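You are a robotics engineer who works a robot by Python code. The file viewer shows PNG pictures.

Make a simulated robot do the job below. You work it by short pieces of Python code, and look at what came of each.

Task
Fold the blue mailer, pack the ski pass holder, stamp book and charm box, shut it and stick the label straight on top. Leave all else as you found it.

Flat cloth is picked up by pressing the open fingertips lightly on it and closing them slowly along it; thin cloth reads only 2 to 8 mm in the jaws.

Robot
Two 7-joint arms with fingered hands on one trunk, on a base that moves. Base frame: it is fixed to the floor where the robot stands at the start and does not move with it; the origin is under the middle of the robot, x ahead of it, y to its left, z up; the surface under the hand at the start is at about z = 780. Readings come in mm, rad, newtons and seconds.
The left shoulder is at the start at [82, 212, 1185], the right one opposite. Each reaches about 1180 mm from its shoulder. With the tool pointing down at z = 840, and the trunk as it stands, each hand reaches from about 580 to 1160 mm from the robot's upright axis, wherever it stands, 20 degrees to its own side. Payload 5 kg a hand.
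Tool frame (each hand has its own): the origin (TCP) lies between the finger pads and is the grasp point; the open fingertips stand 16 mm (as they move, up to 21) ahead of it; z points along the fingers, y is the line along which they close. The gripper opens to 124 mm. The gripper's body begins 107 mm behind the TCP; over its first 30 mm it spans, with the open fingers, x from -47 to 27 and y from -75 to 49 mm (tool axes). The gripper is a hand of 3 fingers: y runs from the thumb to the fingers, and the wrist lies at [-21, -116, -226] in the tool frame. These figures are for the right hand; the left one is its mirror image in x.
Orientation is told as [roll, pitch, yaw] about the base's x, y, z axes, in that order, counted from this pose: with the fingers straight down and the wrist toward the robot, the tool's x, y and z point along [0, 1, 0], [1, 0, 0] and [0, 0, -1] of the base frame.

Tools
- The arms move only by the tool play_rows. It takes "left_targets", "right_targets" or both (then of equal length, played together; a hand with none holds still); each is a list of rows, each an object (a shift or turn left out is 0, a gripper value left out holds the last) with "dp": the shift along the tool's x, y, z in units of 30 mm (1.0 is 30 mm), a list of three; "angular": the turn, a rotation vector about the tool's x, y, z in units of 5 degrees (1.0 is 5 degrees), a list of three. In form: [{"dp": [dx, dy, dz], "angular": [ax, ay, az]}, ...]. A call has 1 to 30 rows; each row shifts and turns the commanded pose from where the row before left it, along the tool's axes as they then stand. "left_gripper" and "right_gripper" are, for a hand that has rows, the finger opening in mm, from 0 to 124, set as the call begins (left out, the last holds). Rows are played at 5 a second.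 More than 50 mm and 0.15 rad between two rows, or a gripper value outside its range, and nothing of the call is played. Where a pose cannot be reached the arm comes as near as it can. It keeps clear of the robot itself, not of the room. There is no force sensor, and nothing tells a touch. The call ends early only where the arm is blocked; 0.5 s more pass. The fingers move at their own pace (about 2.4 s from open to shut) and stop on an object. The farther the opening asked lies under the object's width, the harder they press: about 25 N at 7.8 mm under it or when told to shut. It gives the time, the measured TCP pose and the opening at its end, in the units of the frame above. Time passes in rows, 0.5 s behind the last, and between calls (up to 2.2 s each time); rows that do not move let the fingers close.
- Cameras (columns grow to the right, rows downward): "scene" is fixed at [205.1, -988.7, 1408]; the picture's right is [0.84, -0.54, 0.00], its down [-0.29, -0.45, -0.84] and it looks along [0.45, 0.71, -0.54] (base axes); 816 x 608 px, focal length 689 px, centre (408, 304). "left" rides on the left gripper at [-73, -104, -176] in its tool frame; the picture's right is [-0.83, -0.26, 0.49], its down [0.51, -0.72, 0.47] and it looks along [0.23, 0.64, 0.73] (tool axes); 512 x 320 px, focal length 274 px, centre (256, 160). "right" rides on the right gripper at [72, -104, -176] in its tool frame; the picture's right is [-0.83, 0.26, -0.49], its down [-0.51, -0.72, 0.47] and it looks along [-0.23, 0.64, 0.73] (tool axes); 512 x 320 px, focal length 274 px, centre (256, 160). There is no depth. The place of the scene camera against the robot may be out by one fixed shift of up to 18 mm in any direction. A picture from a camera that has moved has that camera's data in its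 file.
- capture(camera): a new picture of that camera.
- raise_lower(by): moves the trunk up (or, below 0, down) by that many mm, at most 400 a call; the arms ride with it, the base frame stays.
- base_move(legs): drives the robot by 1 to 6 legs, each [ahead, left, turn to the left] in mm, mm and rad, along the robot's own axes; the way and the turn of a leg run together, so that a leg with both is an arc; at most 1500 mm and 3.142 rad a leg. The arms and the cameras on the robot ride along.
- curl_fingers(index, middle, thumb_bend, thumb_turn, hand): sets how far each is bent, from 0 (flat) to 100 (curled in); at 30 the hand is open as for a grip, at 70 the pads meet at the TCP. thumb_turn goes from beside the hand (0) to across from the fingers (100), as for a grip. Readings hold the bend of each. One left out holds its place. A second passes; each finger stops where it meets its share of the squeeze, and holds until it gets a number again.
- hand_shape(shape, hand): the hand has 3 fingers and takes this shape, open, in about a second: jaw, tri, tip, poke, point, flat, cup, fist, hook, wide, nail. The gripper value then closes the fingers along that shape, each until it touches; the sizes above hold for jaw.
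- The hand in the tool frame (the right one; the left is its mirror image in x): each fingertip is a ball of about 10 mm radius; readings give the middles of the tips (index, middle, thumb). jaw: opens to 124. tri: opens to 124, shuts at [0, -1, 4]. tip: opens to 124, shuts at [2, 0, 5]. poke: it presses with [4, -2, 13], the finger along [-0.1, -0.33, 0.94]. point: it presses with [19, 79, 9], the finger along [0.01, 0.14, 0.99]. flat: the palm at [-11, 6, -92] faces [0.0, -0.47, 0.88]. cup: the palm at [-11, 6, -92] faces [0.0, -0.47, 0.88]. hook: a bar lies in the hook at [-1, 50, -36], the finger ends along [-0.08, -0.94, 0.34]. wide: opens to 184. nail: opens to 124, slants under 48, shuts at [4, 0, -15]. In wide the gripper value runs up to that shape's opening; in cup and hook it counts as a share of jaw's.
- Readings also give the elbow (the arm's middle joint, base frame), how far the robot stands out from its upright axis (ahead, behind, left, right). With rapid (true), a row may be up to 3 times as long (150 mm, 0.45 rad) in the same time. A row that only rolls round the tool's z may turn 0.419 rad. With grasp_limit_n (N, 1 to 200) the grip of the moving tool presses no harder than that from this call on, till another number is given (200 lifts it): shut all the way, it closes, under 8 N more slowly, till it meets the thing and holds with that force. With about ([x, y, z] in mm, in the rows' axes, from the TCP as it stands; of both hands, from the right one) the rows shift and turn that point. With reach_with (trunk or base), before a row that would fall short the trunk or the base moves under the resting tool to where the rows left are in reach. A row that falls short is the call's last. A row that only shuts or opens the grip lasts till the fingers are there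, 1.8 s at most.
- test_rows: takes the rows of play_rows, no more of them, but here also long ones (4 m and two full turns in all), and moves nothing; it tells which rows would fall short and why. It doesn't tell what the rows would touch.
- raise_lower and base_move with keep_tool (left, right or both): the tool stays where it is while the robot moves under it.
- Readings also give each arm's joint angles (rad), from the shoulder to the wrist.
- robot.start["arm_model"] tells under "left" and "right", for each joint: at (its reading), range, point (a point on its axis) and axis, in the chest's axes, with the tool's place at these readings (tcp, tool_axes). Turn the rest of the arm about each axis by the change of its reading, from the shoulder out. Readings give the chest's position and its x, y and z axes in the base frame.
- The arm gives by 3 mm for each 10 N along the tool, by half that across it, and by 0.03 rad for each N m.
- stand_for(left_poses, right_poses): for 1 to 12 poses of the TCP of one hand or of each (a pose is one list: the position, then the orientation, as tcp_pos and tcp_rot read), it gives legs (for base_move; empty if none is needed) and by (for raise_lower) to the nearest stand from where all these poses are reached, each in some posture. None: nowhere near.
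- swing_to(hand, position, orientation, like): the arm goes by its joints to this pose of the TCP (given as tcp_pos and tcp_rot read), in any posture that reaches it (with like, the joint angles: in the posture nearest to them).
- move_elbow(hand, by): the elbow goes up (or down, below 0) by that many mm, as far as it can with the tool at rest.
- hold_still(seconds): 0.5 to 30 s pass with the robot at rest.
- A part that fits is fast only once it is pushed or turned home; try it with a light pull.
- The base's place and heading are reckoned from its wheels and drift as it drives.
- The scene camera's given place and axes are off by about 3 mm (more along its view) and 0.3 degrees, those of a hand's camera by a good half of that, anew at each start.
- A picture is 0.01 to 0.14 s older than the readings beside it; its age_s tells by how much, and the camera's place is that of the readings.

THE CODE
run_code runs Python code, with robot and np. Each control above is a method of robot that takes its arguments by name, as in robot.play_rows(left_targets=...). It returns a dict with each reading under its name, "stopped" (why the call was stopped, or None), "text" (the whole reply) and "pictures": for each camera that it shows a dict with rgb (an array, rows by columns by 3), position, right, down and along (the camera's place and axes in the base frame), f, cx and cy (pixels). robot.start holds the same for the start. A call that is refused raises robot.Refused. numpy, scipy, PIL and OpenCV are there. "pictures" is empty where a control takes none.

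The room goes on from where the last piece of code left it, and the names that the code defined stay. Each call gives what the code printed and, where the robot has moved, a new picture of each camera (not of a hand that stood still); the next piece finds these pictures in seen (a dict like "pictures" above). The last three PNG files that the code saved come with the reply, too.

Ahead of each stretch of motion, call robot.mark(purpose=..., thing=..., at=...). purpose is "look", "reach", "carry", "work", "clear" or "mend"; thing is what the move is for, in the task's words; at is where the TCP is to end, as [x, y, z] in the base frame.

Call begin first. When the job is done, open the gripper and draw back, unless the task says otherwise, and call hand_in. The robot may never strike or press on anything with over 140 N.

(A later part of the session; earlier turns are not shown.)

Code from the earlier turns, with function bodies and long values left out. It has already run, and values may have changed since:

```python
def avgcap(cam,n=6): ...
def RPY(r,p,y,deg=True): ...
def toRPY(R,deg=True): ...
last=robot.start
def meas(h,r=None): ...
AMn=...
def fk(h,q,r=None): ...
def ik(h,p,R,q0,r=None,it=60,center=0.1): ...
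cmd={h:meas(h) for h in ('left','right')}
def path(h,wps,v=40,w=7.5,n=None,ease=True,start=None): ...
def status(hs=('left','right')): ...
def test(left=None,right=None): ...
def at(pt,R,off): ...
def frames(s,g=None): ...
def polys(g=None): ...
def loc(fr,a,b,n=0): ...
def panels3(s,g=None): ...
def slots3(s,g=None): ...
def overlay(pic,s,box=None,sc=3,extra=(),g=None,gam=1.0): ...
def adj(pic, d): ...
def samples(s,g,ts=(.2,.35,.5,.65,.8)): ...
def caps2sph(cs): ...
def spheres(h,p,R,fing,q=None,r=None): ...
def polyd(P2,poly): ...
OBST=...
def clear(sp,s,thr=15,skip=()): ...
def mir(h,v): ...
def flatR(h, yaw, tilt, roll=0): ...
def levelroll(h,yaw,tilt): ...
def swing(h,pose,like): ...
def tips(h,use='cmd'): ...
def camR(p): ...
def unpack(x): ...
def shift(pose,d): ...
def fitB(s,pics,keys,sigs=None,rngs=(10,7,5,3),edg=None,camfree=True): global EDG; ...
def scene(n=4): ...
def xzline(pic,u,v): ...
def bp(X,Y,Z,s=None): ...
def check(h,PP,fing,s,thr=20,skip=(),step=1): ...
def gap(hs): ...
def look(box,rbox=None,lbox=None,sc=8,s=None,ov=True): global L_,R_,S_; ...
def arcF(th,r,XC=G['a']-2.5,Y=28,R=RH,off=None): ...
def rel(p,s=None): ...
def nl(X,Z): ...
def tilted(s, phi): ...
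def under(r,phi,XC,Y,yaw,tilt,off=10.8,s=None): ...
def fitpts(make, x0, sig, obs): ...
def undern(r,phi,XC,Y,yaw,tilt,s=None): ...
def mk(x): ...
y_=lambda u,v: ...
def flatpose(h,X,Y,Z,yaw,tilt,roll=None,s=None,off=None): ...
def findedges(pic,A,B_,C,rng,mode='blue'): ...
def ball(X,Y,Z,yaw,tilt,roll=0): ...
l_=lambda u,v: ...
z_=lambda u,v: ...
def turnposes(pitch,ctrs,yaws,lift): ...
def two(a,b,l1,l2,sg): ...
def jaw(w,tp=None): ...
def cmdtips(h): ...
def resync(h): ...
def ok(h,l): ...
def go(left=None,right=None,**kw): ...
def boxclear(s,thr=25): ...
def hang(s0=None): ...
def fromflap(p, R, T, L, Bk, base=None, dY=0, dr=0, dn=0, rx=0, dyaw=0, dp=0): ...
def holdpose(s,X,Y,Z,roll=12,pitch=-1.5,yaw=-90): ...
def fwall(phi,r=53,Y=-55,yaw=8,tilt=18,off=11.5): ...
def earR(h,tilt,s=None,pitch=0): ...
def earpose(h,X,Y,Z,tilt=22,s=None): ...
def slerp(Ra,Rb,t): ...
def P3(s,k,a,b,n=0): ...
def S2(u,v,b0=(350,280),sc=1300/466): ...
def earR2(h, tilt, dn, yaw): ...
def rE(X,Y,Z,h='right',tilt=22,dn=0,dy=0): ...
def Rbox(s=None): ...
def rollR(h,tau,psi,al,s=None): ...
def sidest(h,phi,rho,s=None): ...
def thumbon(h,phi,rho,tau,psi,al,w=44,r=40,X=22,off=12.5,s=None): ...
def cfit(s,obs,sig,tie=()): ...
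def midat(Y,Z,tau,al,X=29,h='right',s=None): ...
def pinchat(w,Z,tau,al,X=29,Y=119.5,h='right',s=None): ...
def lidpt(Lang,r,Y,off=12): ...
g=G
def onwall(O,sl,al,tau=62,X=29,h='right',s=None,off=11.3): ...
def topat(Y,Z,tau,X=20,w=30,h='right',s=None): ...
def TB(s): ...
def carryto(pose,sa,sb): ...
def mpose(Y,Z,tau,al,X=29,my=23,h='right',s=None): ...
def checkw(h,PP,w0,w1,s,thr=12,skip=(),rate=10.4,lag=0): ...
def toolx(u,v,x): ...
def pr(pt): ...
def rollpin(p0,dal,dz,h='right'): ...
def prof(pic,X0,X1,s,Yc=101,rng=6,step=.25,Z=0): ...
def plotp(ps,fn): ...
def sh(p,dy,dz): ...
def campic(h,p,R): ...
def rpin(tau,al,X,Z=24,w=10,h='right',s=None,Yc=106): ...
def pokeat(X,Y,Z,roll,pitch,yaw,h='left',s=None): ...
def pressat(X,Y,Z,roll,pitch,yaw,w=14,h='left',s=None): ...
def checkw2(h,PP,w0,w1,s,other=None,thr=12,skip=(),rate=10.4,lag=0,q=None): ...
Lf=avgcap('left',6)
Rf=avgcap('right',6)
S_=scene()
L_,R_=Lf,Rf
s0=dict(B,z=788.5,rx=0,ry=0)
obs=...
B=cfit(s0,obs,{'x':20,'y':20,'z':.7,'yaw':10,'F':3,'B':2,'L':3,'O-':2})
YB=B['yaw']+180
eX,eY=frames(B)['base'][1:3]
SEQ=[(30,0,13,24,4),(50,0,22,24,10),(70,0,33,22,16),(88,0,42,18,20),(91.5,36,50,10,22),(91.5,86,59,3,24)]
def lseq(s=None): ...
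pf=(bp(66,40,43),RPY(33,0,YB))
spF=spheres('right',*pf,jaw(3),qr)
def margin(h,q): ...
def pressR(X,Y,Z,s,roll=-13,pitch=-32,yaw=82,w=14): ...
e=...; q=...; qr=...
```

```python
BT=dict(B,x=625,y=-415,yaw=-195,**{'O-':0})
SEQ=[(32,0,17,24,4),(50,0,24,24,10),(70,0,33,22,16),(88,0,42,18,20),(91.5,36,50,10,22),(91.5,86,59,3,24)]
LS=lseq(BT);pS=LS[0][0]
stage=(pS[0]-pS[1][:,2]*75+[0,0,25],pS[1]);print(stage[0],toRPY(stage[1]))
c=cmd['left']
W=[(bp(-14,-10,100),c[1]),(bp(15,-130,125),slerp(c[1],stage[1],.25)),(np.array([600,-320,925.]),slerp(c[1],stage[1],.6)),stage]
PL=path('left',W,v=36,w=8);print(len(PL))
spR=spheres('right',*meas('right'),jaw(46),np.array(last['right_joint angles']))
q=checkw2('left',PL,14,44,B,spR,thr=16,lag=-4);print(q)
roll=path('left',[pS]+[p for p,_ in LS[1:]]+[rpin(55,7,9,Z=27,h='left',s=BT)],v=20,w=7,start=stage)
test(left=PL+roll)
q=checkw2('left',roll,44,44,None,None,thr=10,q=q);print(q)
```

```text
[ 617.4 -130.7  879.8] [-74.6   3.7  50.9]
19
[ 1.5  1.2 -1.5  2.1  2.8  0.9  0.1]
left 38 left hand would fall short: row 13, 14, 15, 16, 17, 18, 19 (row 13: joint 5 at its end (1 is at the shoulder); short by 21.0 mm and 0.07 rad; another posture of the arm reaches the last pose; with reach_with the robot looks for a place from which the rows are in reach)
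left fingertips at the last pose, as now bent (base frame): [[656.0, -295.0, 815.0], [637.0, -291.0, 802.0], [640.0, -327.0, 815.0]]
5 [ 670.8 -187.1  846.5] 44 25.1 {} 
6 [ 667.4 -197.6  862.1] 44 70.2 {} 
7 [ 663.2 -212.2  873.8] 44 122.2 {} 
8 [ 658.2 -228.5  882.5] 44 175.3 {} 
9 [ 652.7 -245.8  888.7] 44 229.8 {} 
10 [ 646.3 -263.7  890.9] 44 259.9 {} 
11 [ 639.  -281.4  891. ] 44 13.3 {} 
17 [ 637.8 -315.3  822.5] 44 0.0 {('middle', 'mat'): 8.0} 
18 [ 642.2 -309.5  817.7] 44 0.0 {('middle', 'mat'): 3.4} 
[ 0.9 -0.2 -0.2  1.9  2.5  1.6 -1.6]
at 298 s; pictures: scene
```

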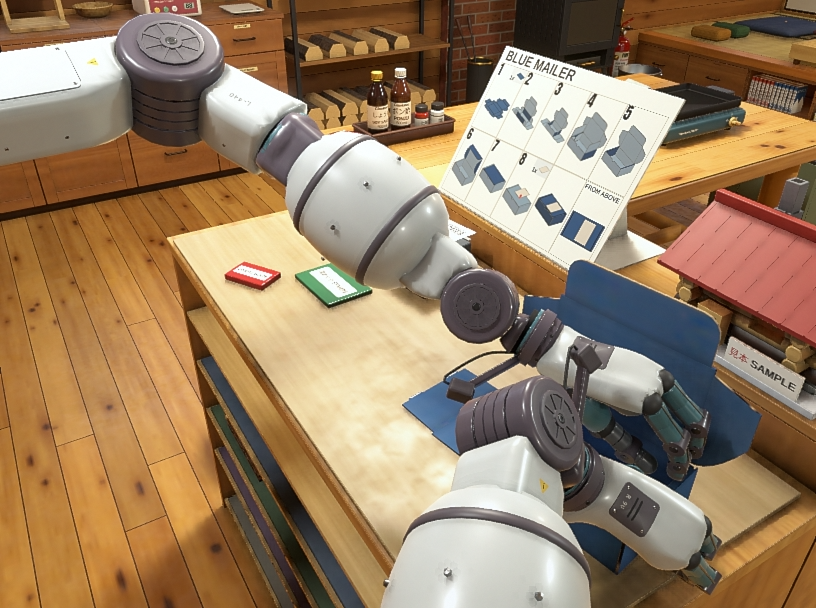

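```python
W=[(bp(-14,-10,100),c[1]),(bp(10,-150,140),slerp(c[1],stage[1],.1)),(np.array([630,-350,965.]),slerp(c[1],stage[1],.15))]
PL=path('left',W,v=40,w=8);print(len(PL))
qa=checkw2('left',PL,14,44,B,spR,thr=16,lag=-2);print(qa)
stage=(pS[0]-pS[1][:,2]*80+[0,0,50],pS[1])
qb,e=ik('left',*stage,np.array([.6,.1,-.4,2.0,-.9,-.8,1.9]),it=100);print(qb,e,fk('left',qb)[2][3])
for t in np.linspace(0,1,11):
    q=qa+(qb-qa)*t;p,R,pts,_=fk('left',q);sp=spheres('left',p,R,jaw(44),q);print(round(t,1),p,pts[3],clear(sp,B,40),gap([sp,spR])[0])
```

```text
10
[ 2.3  0.9 -2.1  1.9  2.2  0.2 -0.6]
[ 0.6  0.3  0.1  2.1  0.2 -0.9  1.6] 6.529131174946411e-14 [-10.5 -42.2 726.7]
0.0 [ 630. -350.  965.] [ 255.9  179.3 1221.3] {} 219.3
0.1 [ 578.1 -438.8  973.5] [ 281.1  156.7 1173.7] {} 121.6
0.2 [ 531.1 -503.8  989.6] [ 296.2  133.6 1119.3] {} 48.3
0.3 [ 497.9 -546.  1011.9] [ 299.9  110.4 1060.3] {} 14.4
0.4 [ 484.  -566.5 1036.9] [291.1  87.4 999.1] {} 8.1
0.5 [ 491.7 -564.4 1059.5] [269.6  64.8 938.3] {} 24.2
0.6 [ 519.4 -537.1 1073. ] [235.4  42.7 880.4] {} 57.3
0.7 [ 560.5 -480.8 1069.3] [189.1  21.1 827.9] {} 101.0
0.8 [ 602.6 -392.7 1041.1] [131.6  -0.1 783.3] {} 179.7
0.9 [ 627.4 -273.1  985.2] [ 64.4 -21.1 748.9] {} 293.0
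1.0 [ 613.7 -127.6  906.1] [-10.5 -42.2 726.7] {} 435.8
at 298 s; pictures: none, as the robot has not moved
```

```python
best=[]
for like in ([.9,.5,-.6,2.1,-1.,-.7,2.2],[1.2,.9,-1.1,2.1,-2.2,-.7,2.7],[1.0,.7,-.8,2.1,-1.6,-.7,2.5]):
    qb,e=ik('left',*stage,np.array(like),it=60,center=0);print('target',qb,round(e,1),fk('left',qb)[2][3])
    for P3,f in (((630,-250,950),.2),((640,-200,950),.3),((630,-300,950),.2)):
        W=[(bp(-14,-10,100),c[1]),(bp(10,-150,135),slerp(c[1],stage[1],.1)),(np.array(P3,float),slerp(c[1],stage[1],f))]
        PLx=path('left',W,v=40,w=8);qa=np.array(last['left_joint angles'])
        for p,R in PLx:qa,_=ik('left',p,R,qa,center=.02,it=20)
        Ps=[];gm=999;dm={}
        for t in np.linspace(0,1,11):
            q=qa+(qb-qa)*t;p,R,pts,_=fk('left',q);sp=spheres('left',p,R,jaw(44),q);Ps.append(p);gm=min(gm,gap([sp,spR])[0]);dm.update(clear(sp,B,30))
        Ps=np.array(Ps);print(P3,f,qa,'len',np.linalg.norm(np.diff(Ps,axis=0),axis=1).sum().round(),Ps.min(0),Ps.max(0),gm,dm)
```

```text
target [ 0.7  0.8 -0.4  2.1 -0.1 -0.8  2.4] 0.0 [ 13.4 174.3 865.4]
(630, -250, 950) 0.2 [ 1.7  1.1 -1.3  1.9  1.9 -0.1 -0.4] len 272.0 [ 577.7 -296.8  884.3] [ 630.  -127.6  950. ] 279.7 {}
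(640, -200, 950) 0.3 [ 1.4  1.1 -1.   1.9  1.8 -0.1 -0.3] len 231.0 [ 588.4 -248.9  877.1] [ 640.  -127.6  950. ] 335.2 {}
(630, -300, 950) 0.2 [ 2.1  1.  -1.9  1.9  2.1  0.1 -0.5] len 415.0 [ 539.2 -389.4  897.3] [ 630.  -127.6  950. ] 180.5 {}
target [ 0.9  1.1 -0.7  2.1 -0.2 -0.8  2.8] 0.0 [ 52.4 234.7 964.7]
(630, -250, 950) 0.2 [ 1.7  1.1 -1.3  1.9  1.9 -0.1 -0.4] len 262.0 [ 572.6 -261.   849. ] [ 630.  -127.6  950. ] 312.6 {}
(640, -200, 950) 0.3 [ 1.4  1.1 -1.   1.9  1.8 -0.1 -0.3] len 235.0 [ 581.6 -219.3  847.1] [ 640.  -127.6  950. ] 360.9 {}
(630, -300, 950) 0.2 [ 2.1  1.  -1.9  1.9  2.1  0.1 -0.5] len 367.0 [ 540.  -337.4  850.9] [ 630.  -127.6  950. ] 233.9 {}
target [ 0.8  1.  -0.5  2.1 -0.1 -0.8  2.6] 0.0 [ 32.4 210.7 916.7]
(630, -250, 950) 0.2 [ 1.7  1.1 -1.3  1.9  1.9 -0.1 -0.4] len 260.0 [ 575.3 -274.7  864.4] [ 630.  -127.6  950. ] 300.4 {}
(640, -200, 950) 0.3 [ 1.4  1.1 -1.   1.9  1.8 -0.1 -0.3] len 228.0 [ 584.7 -230.1  860.4] [ 640.  -127.6  950. ] 352.7 {}
(630, -300, 950) 0.2 [ 2.1  1.  -1.9  1.9  2.1  0.1 -0.5] len 382.0 [ 540.3 -358.8  871.3] [ 630.  -127.6  950. ] 211.1 {}
at 298 s; pictures: none, as the robot has not moved
```

```python
W=[(bp(-14,-10,100),c[1]),(bp(10,-150,135),slerp(c[1],stage[1],.1)),(np.array([630,-250,950.]),slerp(c[1],stage[1],.2))]
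PL=path('left',W,v=42,w=8);print(len(PL))
pf=(bp(66,30,42),RPY(33,0,YB));cr=cmd['right']
WR=[(cr[0]+eX*12+[0,0,62],cr[1]),(bp(50,62,112),slerp(cr[1],pf[1],.55)),(bp(66,42,100),pf[1]),pf]
PR=[cr]*4+path('right',WR,v=22,w=8);print(len(PR))
ql=np.array(last['left_joint angles']);qr=np.array(last['right_joint angles'])
for i in range(len(PR)):
    pl=PL[min(i,len(PL)-1)];ql,_=ik('left',*pl,ql,center=.02,it=20);qr,e=ik('right',*PR[i],qr,center=.02,it=20)
    sl=spheres('left',*pl,jaw(min(44,14+10*i)),ql);sr=spheres('right',*PR[i],jaw(46),qr)
    print(i,round(e),gap([sl,sr]),clear(sr,B,8),clear(sl,B,10))
test(left=PL,right=PR)
```

```text
12
21
0 0 (38.5, 'index', 'thumb') {('thumb', 'I+'): 5.2, ('middle', 'mat'): 5.4} {}
1 0 (40.9, 'palm', 'cam') {('thumb', 'I+'): 5.2, ('middle', 'mat'): 5.4} {}
2 0 (45.9, 'palm', 'cam') {('thumb', 'I+'): 5.2, ('middle', 'mat'): 5.4} {}
3 0 (65.0, 'palm', 'cam') {('thumb', 'I+'): 5.2, ('middle', 'mat'): 5.4} {}
4 0 (97.5, 'palm', 'cam') {('thumb', 'R+'): 6.4, ('thumb', 'I+'): 4.8} {}
5 0 (134.1, 'index', 'cam') {} {}
6 0 (174.0, 'index', 'cam') {} {}
7 0 (215.6, 'index', 'cam') {} {}
8 0 (256.1, 'index', 'cam') {} {}
9 0 (295.8, 'index', 'cam') {} {}
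10 0 (336.4, 'index', 'cam') {} {}
11 0 (355.0, 'index', 'thumb') {} {}
12 0 (351.7, 'index', 'thumb') {} {}
13 0 (352.1, 'index', 'thumb') {} {}
14 0 (354.0, 'index', 'thumb') {} {}
15 0 (353.1, 'index', 'index') {} {}
16 0 (345.7, 'index', 'index') {} {}
17 0 (339.1, 'index', 'index') {} {}
18 0 (340.6, 'index', 'index') {} {}
19 0 (344.0, 'index', 'index') {} {}
20 0 (345.9, 'index', 'index') {} {}
left 12 every row is in reach
left fingertips at the last pose, as now bent (base frame): [[634.0, -266.0, 957.0], [652.0, -250.0, 954.0], [621.0, -242.0, 934.0]]
right 21 every row is in reach
right fingertips at the last pose, as now bent (base frame): [[660.0, -611.0, 829.0], [664.0, -630.0, 817.0], [596.0, -629.0, 826.0]]
at 298 s; pictures: scene
```

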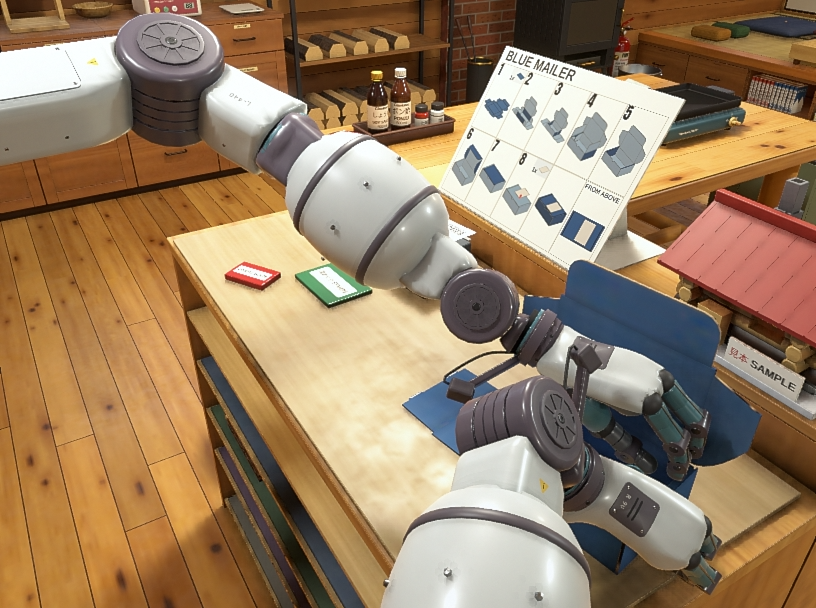

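```python
WR=[(cr[0]+eX*4-eY*5+[0,0,15],cr[1]),(cr[0]+eX*12-eY*5+[0,0,62],cr[1]),(bp(50,62,112),slerp(cr[1],pf[1],.55)),(bp(66,42,100),pf[1]),pf]
PR=[cr]*2+path('right',WR,v=22,w=8)
robot.mark(purpose='reach',thing='blue mailer front wall',at=[float(v) for v in pf[0]])
r=go(left=PL,right=PR,lg=44,rg=44)
look((390,240,780,590),rbox=(0,0,512,320),lbox=(0,0,512,320))
```

```text
left tcp [ 629.3 -247.8  947.9] rpy [ -8.6 -41.7 -42.4] | off cmd [-0.7  2.2 -2.1] [-0.2 -0.2 -0.1] | open 42.7 wide [56.0, 56.0, 57.0, 100.0]
   tips [[-8.7, 31.2, 4.9], [14.8, 31.6, 5.6], [0.0, -32.2, 4.7]] -> [[641.9, -272.0, 966.0], [659.8, -257.0, 963.1], [613.4, -234.2, 923.0]] q [1.742, 1.115, -1.438, 1.911, 2.157, -0.08, -0.703] elbow [164.3, 240.2, 1101.3]
right tcp [ 631.8 -627.2  827.6] rpy [33.2  0.2  9.2] | off cmd [ 2.6 -0.8 -2.7] [0.2 0.3 0.1] | open 45.8 wide [56.0, 56.0, 55.0, 100.0]
   tips [[8.1, 32.7, 4.5], [-14.8, 32.4, 4.0], [0.8, -33.7, 2.4]] -> [[662.6, -612.9, 828.1], [665.4, -632.1, 816.0], [598.2, -630.6, 826.2]] q [1.293, 0.995, -0.84, 1.712, 1.415, -0.822, 0.492] elbow [144.5, -985.6, 992.9]
at 302 s; pictures: scene, right, left, a.png, b.png, c.png
```

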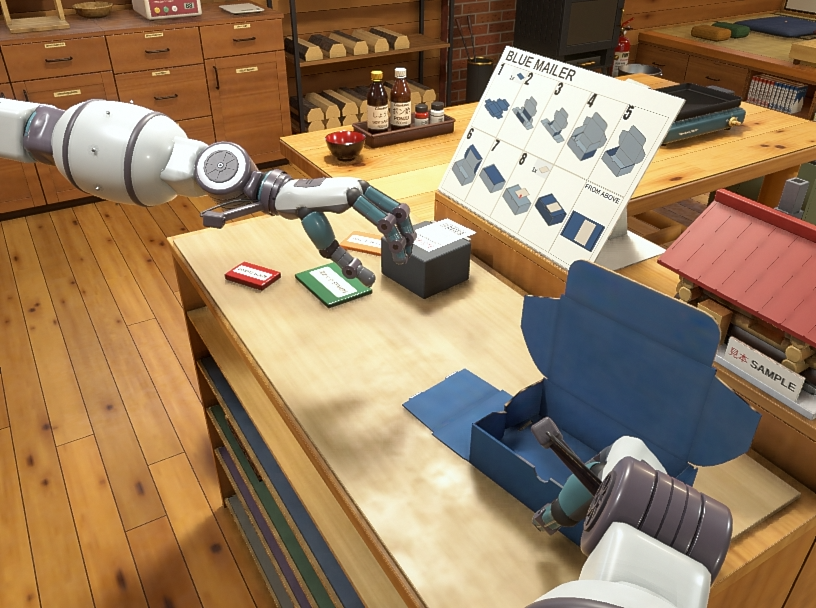

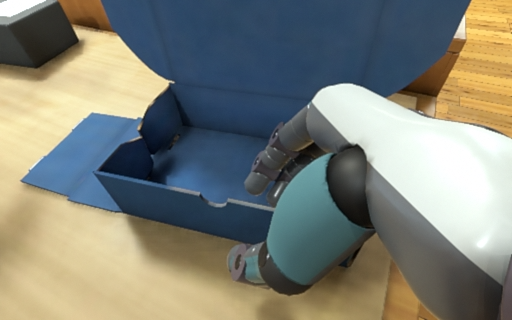

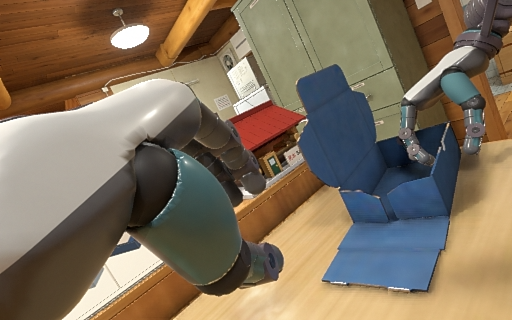

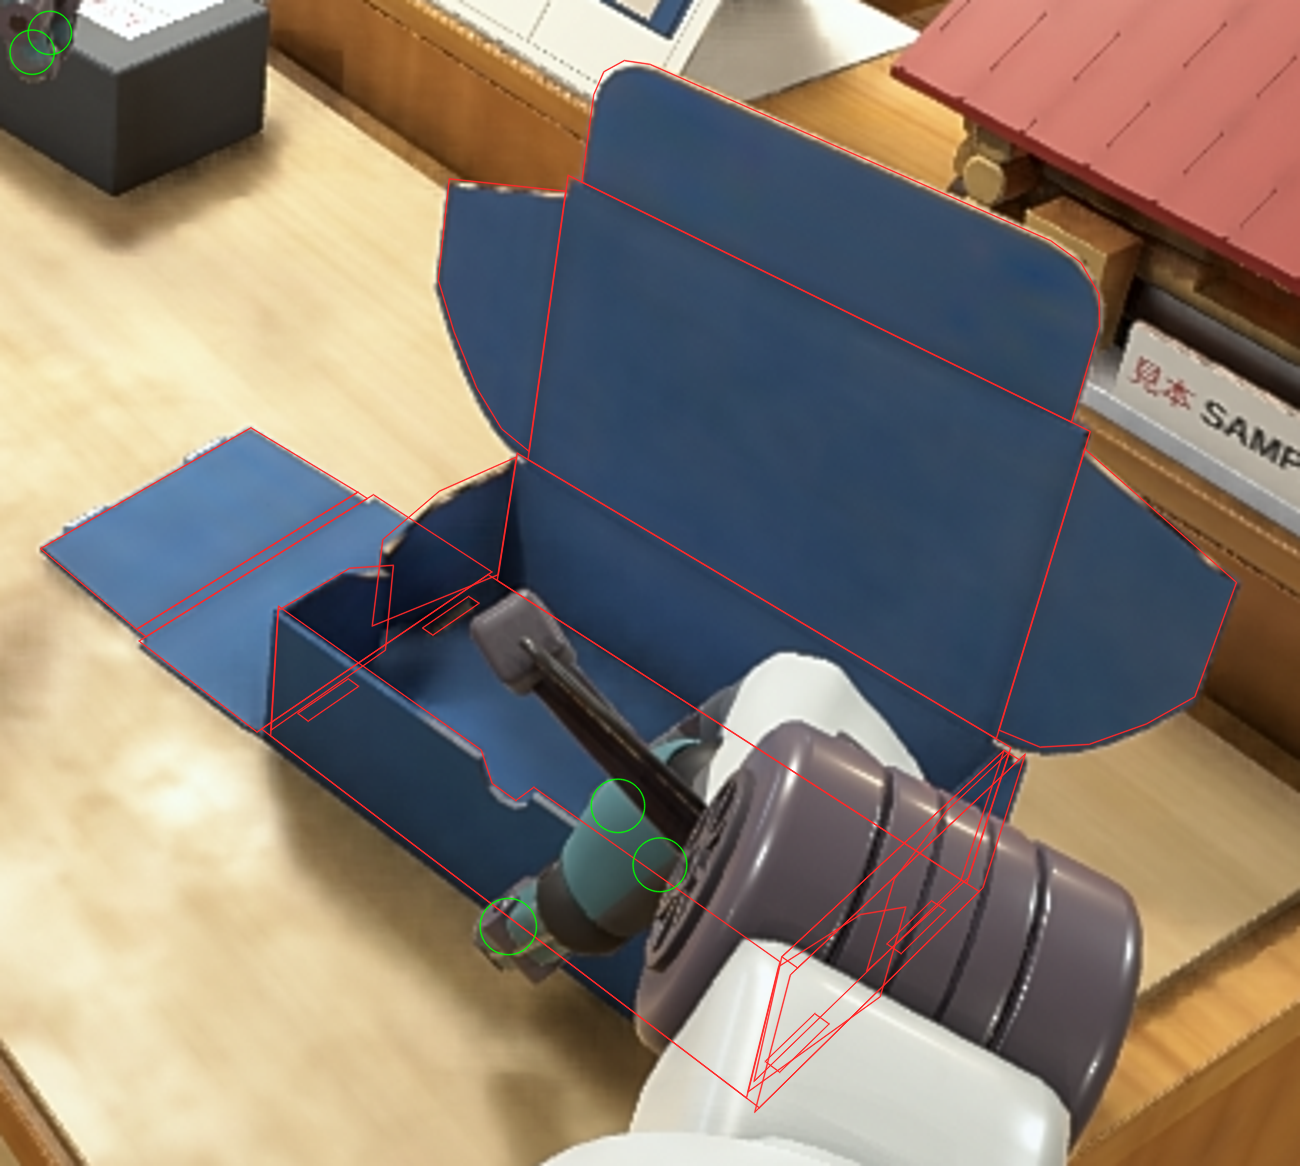

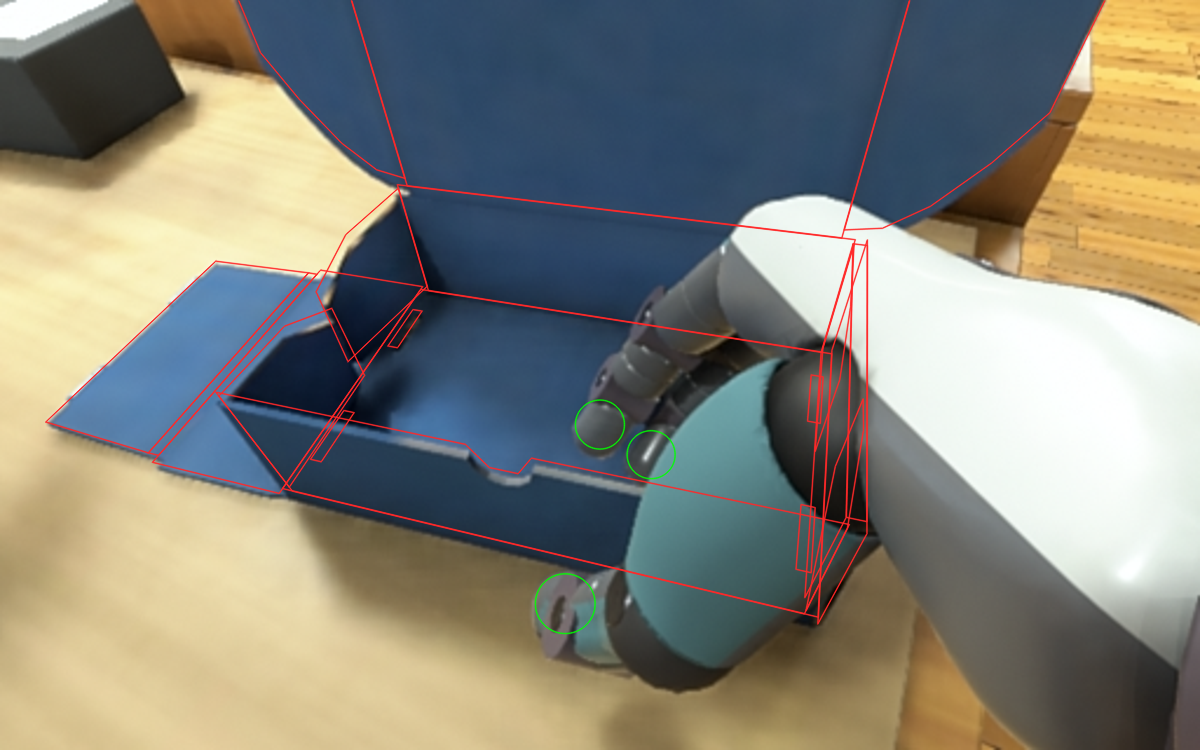

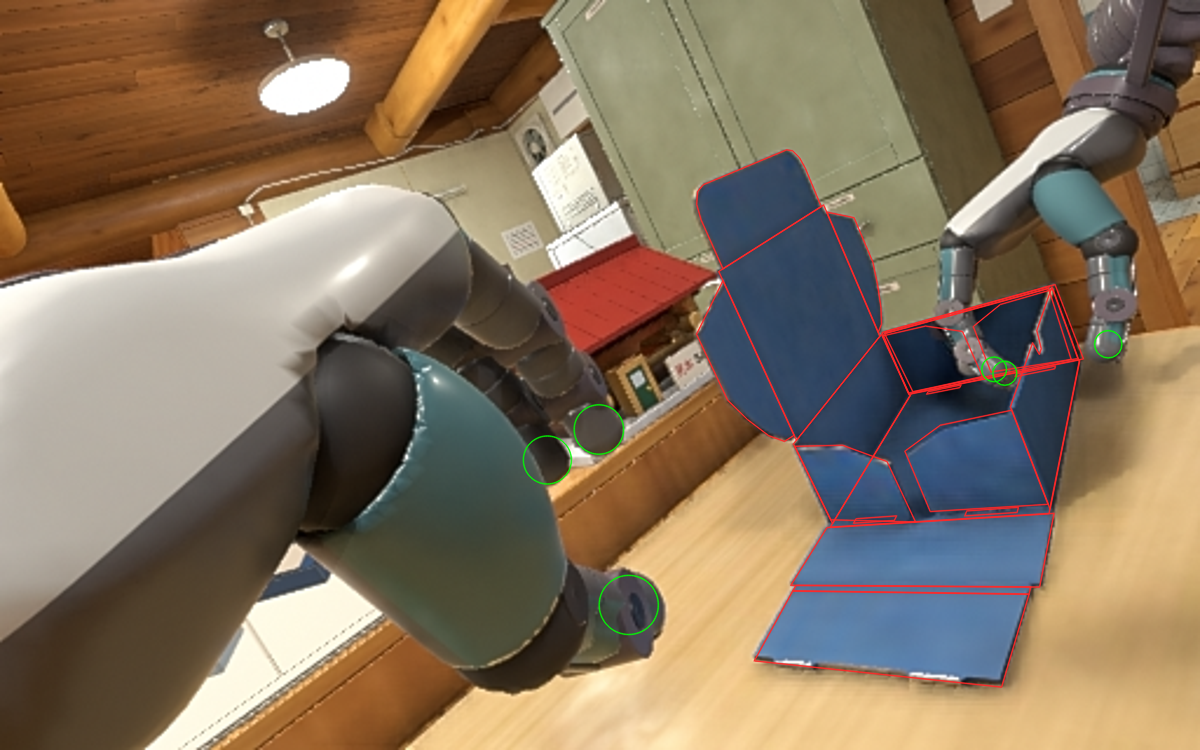

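```python
r=go(right=[cmd['right']]*2,rg=0,grasp_limit_n=40)
qa=np.array(last['left_joint angles']);qb,e=ik('left',*stage,np.array([.7,.8,-.4,2.1,-.1,-.8,2.4]),it=60,center=0)
for t in np.linspace(0,1,6):
    q=qa+(qb-qa)*t;p,R,pts,_=fk('left',q);print(p,clear(spheres('left',p,R,jaw(44),q),B,40))
robot.mark(purpose='reach',thing='blue mailer left side wall',at=[float(v) for v in stage[0]])
swing('left',stage,qb);status(['right'])
look((390,240,780,590),rbox=(0,0,512,320))
```

```text
right tcp [ 631.9 -627.2  827.9] rpy [33.2  0.2  9.2] | off cmd [ 2.7 -0.8 -2.4] [0.2 0.3 0.1] | open 0.7 wide [71.0, 71.0, 69.0, 100.0]
   tips [[6.8, 6.6, 4.1], [-15.3, 7.9, 4.0], [0.1, -9.7, 3.2]] -> [[637.2, -618.3, 828.2], [641.3, -636.4, 816.1], [622.0, -626.9, 825.3]] q [1.293, 0.997, -0.84, 1.714, 1.414, -0.822, 0.494] elbow [144.5, -985.6, 992.9]
[ 627.8 -248.5  947.1] {}
[ 579.8 -296.8  921. ] {}
[ 559.3 -311.9  896.1] {}
[ 569.8 -294.5  880.4] {}
[ 598.2 -235.4  881.6] {}
[ 613.7 -127.6  906.1] {}
left tcp [ 614.  -127.2  906.1] rpy [-74.6   3.7  50.8] | off cmd [0.3 0.4 0. ] [-0.   0.1 -0.1] | open 42.7 wide [56.0, 56.0, 57.0, 100.0]
   tips [[-8.7, 31.2, 4.9], [14.8, 31.6, 5.6], [0.0, -32.2, 4.7]] -> [[639.4, -107.2, 911.1], [634.4, -104.5, 888.3], [597.2, -155.0, 906.9]] q [0.768, 0.97, -0.515, 2.15, -0.124, -0.824, 2.59] elbow [31.0, 210.7, 914.0]
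right tcp [ 631.8 -627.1  828. ] rpy [33.2  0.2  9.2] | off cmd [ 2.6 -0.7 -2.3] [0.2 0.3 0.1] | open 0.6 wide [71.0, 71.0, 69.0, 100.0]
   tips [[6.8, 6.6, 4.1], [-14.9, 7.6, 4.4], [-1.2, -10.3, 3.3]] -> [[637.1, -618.2, 828.3], [640.9, -635.8, 816.1], [621.5, -627.9, 824.6]] q [1.293, 0.995, -0.84, 1.712, 1.415, -0.82, 0.492] elbow [144.5, -985.6, 992.9]
at 311 s; pictures: scene, right, left, a.png, b.png
```

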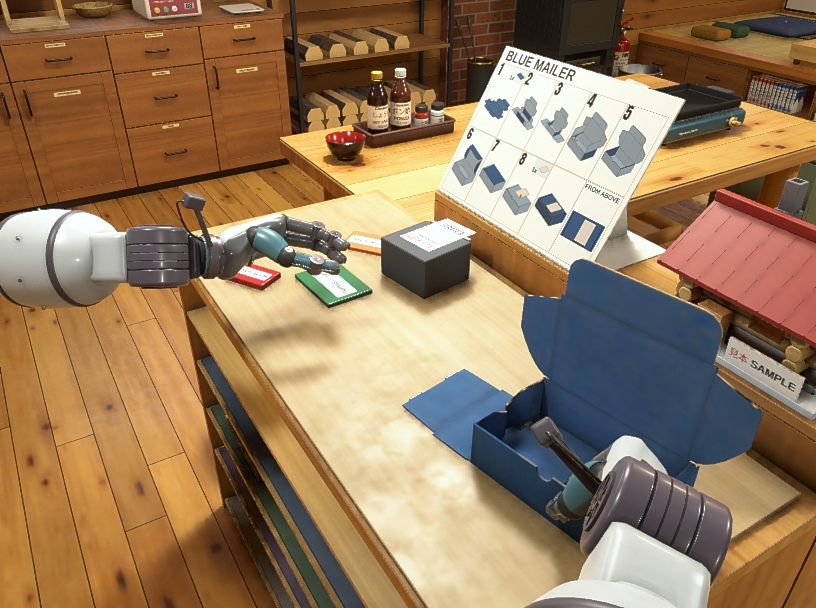

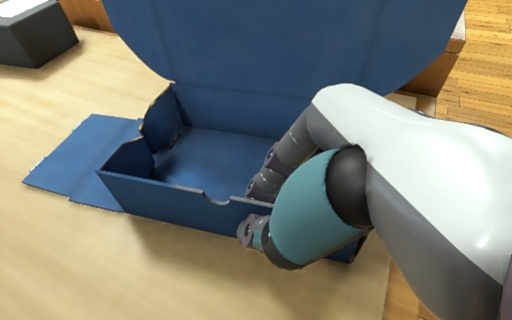

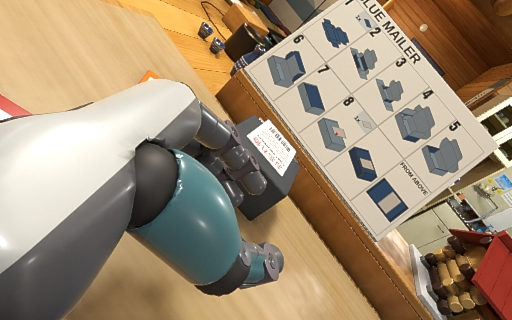

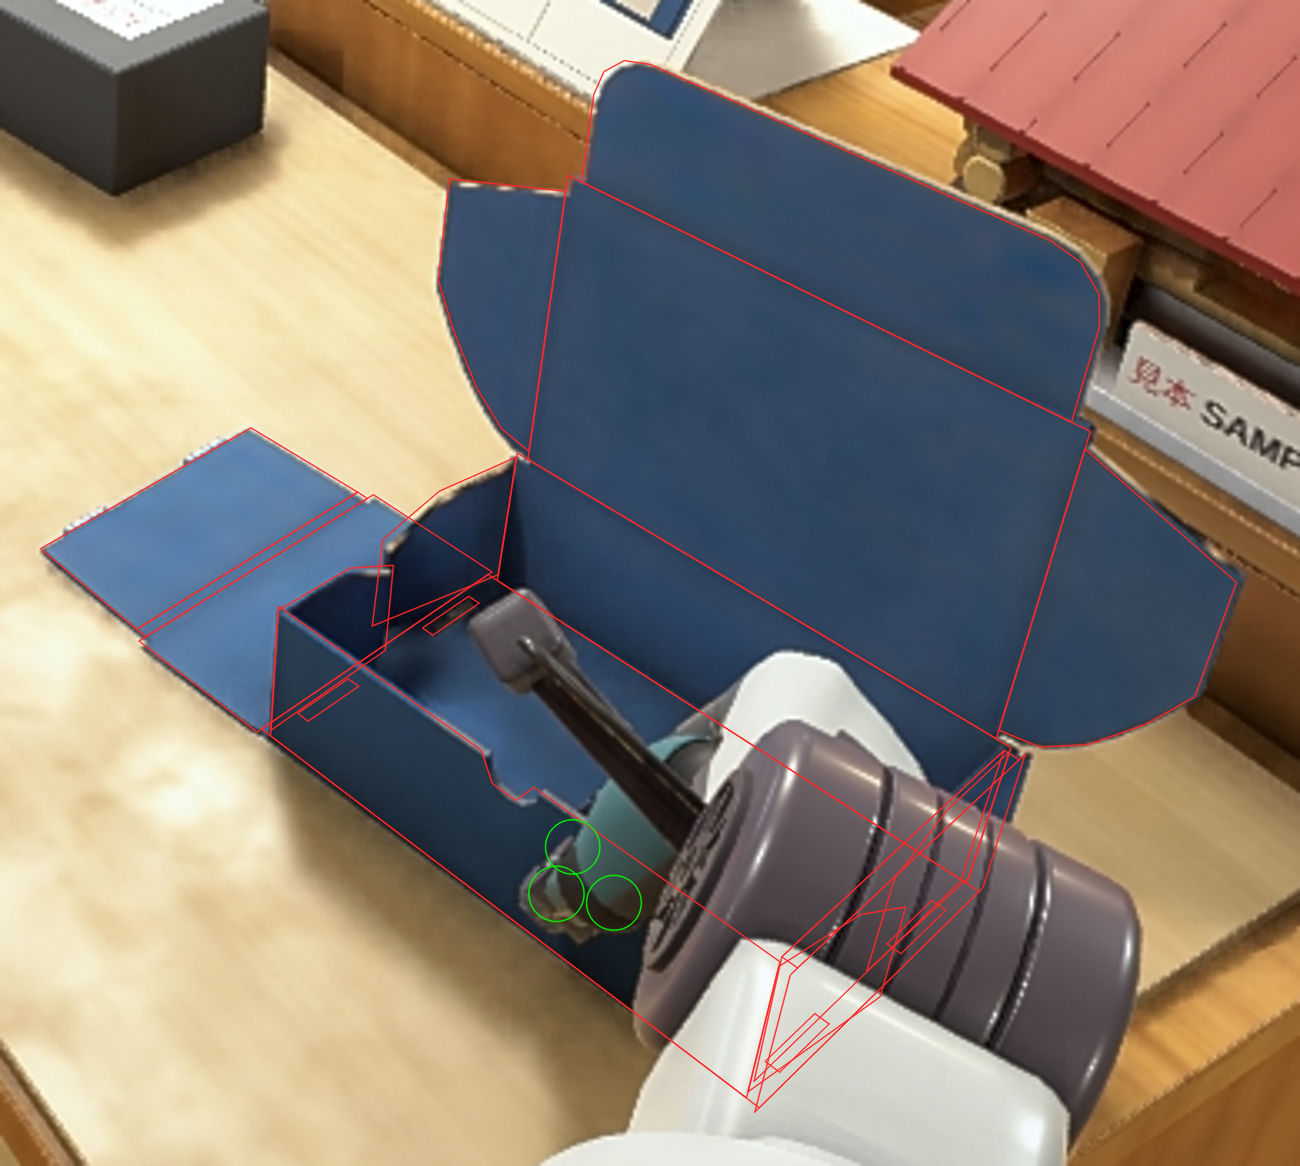

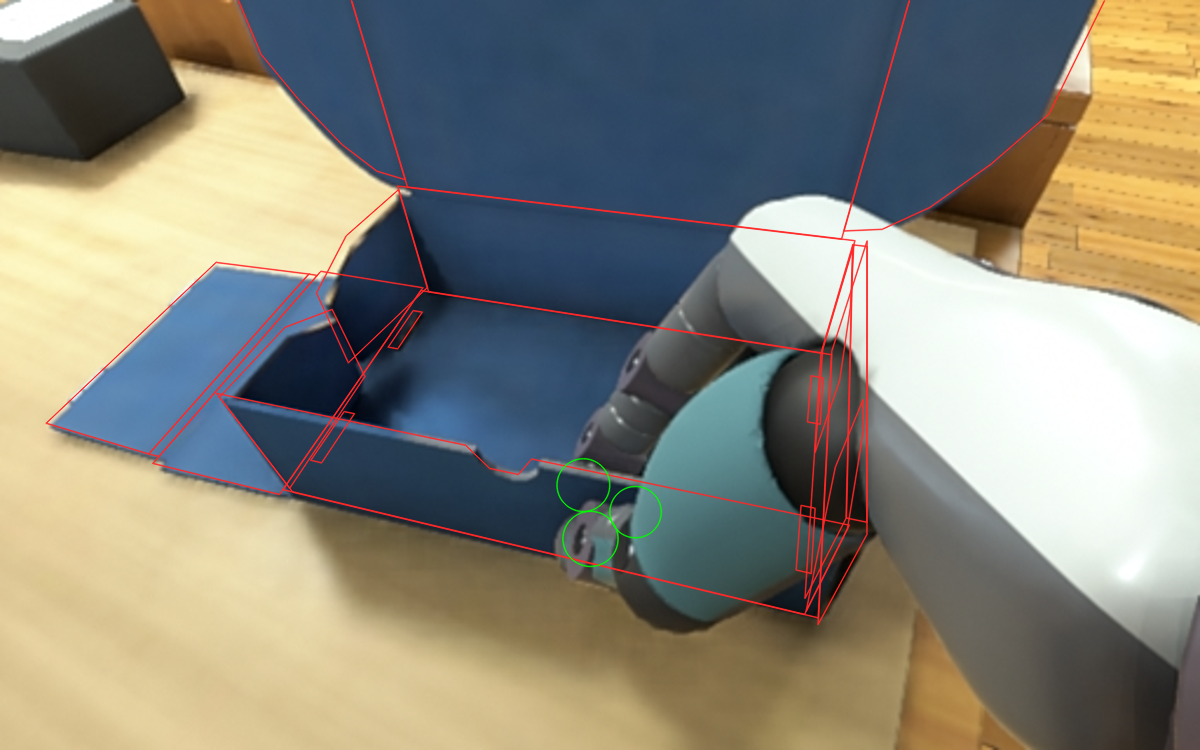

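```python
Ldisp=avgcap('left',6)
def tilted(s,ang,lift=0):
    t=dict(s,rx=-ang);d=bp(0,110,0,s)-bp(0,110,0,t);t['x']+=d[0];t['y']+=d[1];t['z']+=d[2]+lift;return t
B0=dict(B,x=B['x']+1,y=B['y']-.5);g0=cmd['right']
BU=tilted(BT,15,4)
Wc=[carryto(g0,B0,tilted(B0,5,7)),carryto(g0,B0,tilted(dict(BT,x=650,y=-490,yaw=-185),12,9)),carryto(g0,B0,BU)]
PC=path('right',Wc,v=22,w=4);print(len(PC));test(right=PC)
print(clear(spheres('left',*cmd['left'],jaw(44)),BU,40),[np.array(panels3(BU)['I-']).round()])
Pin=path('left',[(pS[0]-pS[1][:,2]*72+[0,0,20],pS[1]),(pS[0]-pS[1][:,2]*35+[0,0,5],pS[1]),pS],v=18)
checkw2('left',Pin,44,44,BU,thr=16);test(left=Pin+path('left',[p for p,_ in LS[1:]]+[rpin(55,7,9,Z=27,h='left',s=BT)],v=20,w=7,start=pS))
```

```text
13
right 13 every row is in reach
right fingertips at the last pose, as now bent (base frame): [[558.0, -433.0, 855.0], [554.0, -447.0, 839.0], [540.0, -435.0, 850.0]]
{('thumb', 'I-'): 35.2} [array([[ 731., -268.,  867.],
       [ 743., -211.,  883.],
       [ 625., -179.,  883.],
       [ 607., -235.,  867.]])]
3 [ 633.7 -144.4  858.2] 44 0.0 {('thumb', 'I-'): 14.7} 
7 [ 672.8 -177.3  834.9] 44 0.0 {('thumb', 'I-'): 14.2} 
left 22 every row is in reach
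left fingertips at the last pose, as now bent (base frame): [[660.0, -282.0, 815.0], [641.0, -278.0, 801.0], [636.0, -341.0, 818.0]]
at 311 s; pictures: scene
```

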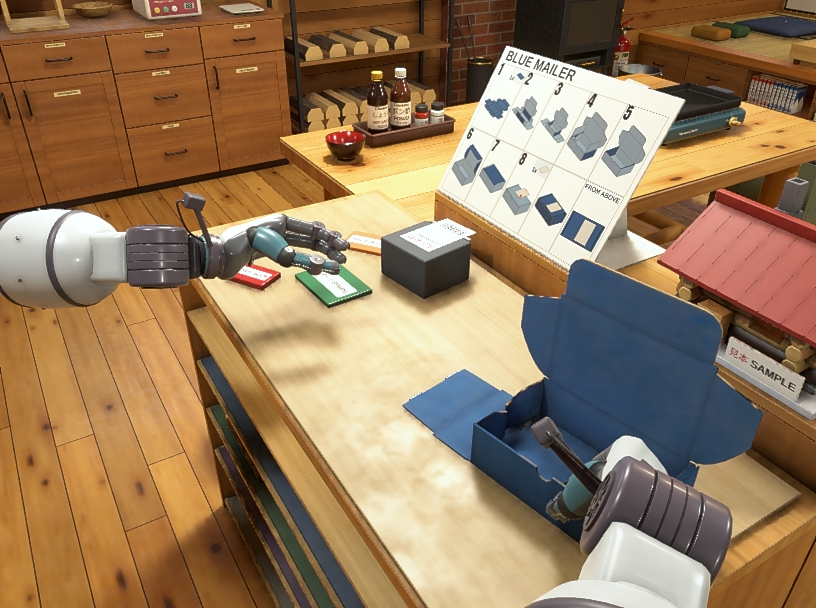

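```python
robot.mark(purpose='carry',thing='blue mailer',at=[float(v) for v in PC[-1][0]])
pre=(pS[0]-pS[1][:,2]*78+[0,0,14],pS[1])
r=go(right=PC,left=path('left',[pre],n=8))
look((300,200,720,560),rbox=(0,0,512,320),lbox=(0,0,512,320),s=BU)
```

```text
left tcp [ 615.1 -129.3  871.4] rpy [-74.6   3.7  50.8] | off cmd [-0.1 -0.4  1.8] [-0.   0.1 -0.1] | open 42.7 wide [56.0, 56.0, 57.0, 100.0]
   tips [[-8.7, 31.2, 4.9], [14.8, 31.6, 5.6], [0.0, -32.2, 4.7]] -> [[640.5, -109.3, 876.4], [635.5, -106.6, 853.6], [598.3, -157.1, 872.2]] q [0.73, 0.93, -0.52, 2.103, -0.195, -0.778, 2.611] elbow [22.6, 198.6, 895.5]
right tcp [ 548.4 -440.2  853.1] rpy [ 48.    0.  -14.8] | off cmd [-0.9 -1.  -0.6] [-0.   0.   0.2] | open 1.9 wide [71.0, 71.0, 69.0, 100.0]
   tips [[7.9, 6.6, 4.2], [-14.9, 7.6, 4.4], [0.3, -10.8, 1.7]] -> [[556.9, -433.8, 856.2], [554.0, -448.6, 839.1], [538.3, -436.0, 852.2]] q [1.021, 0.792, -0.738, 2.164, 0.482, -0.948, 1.607] elbow [124.0, -920.6, 883.1]
at 314 s; pictures: scene, right, left, a.png, b.png, c.png
```

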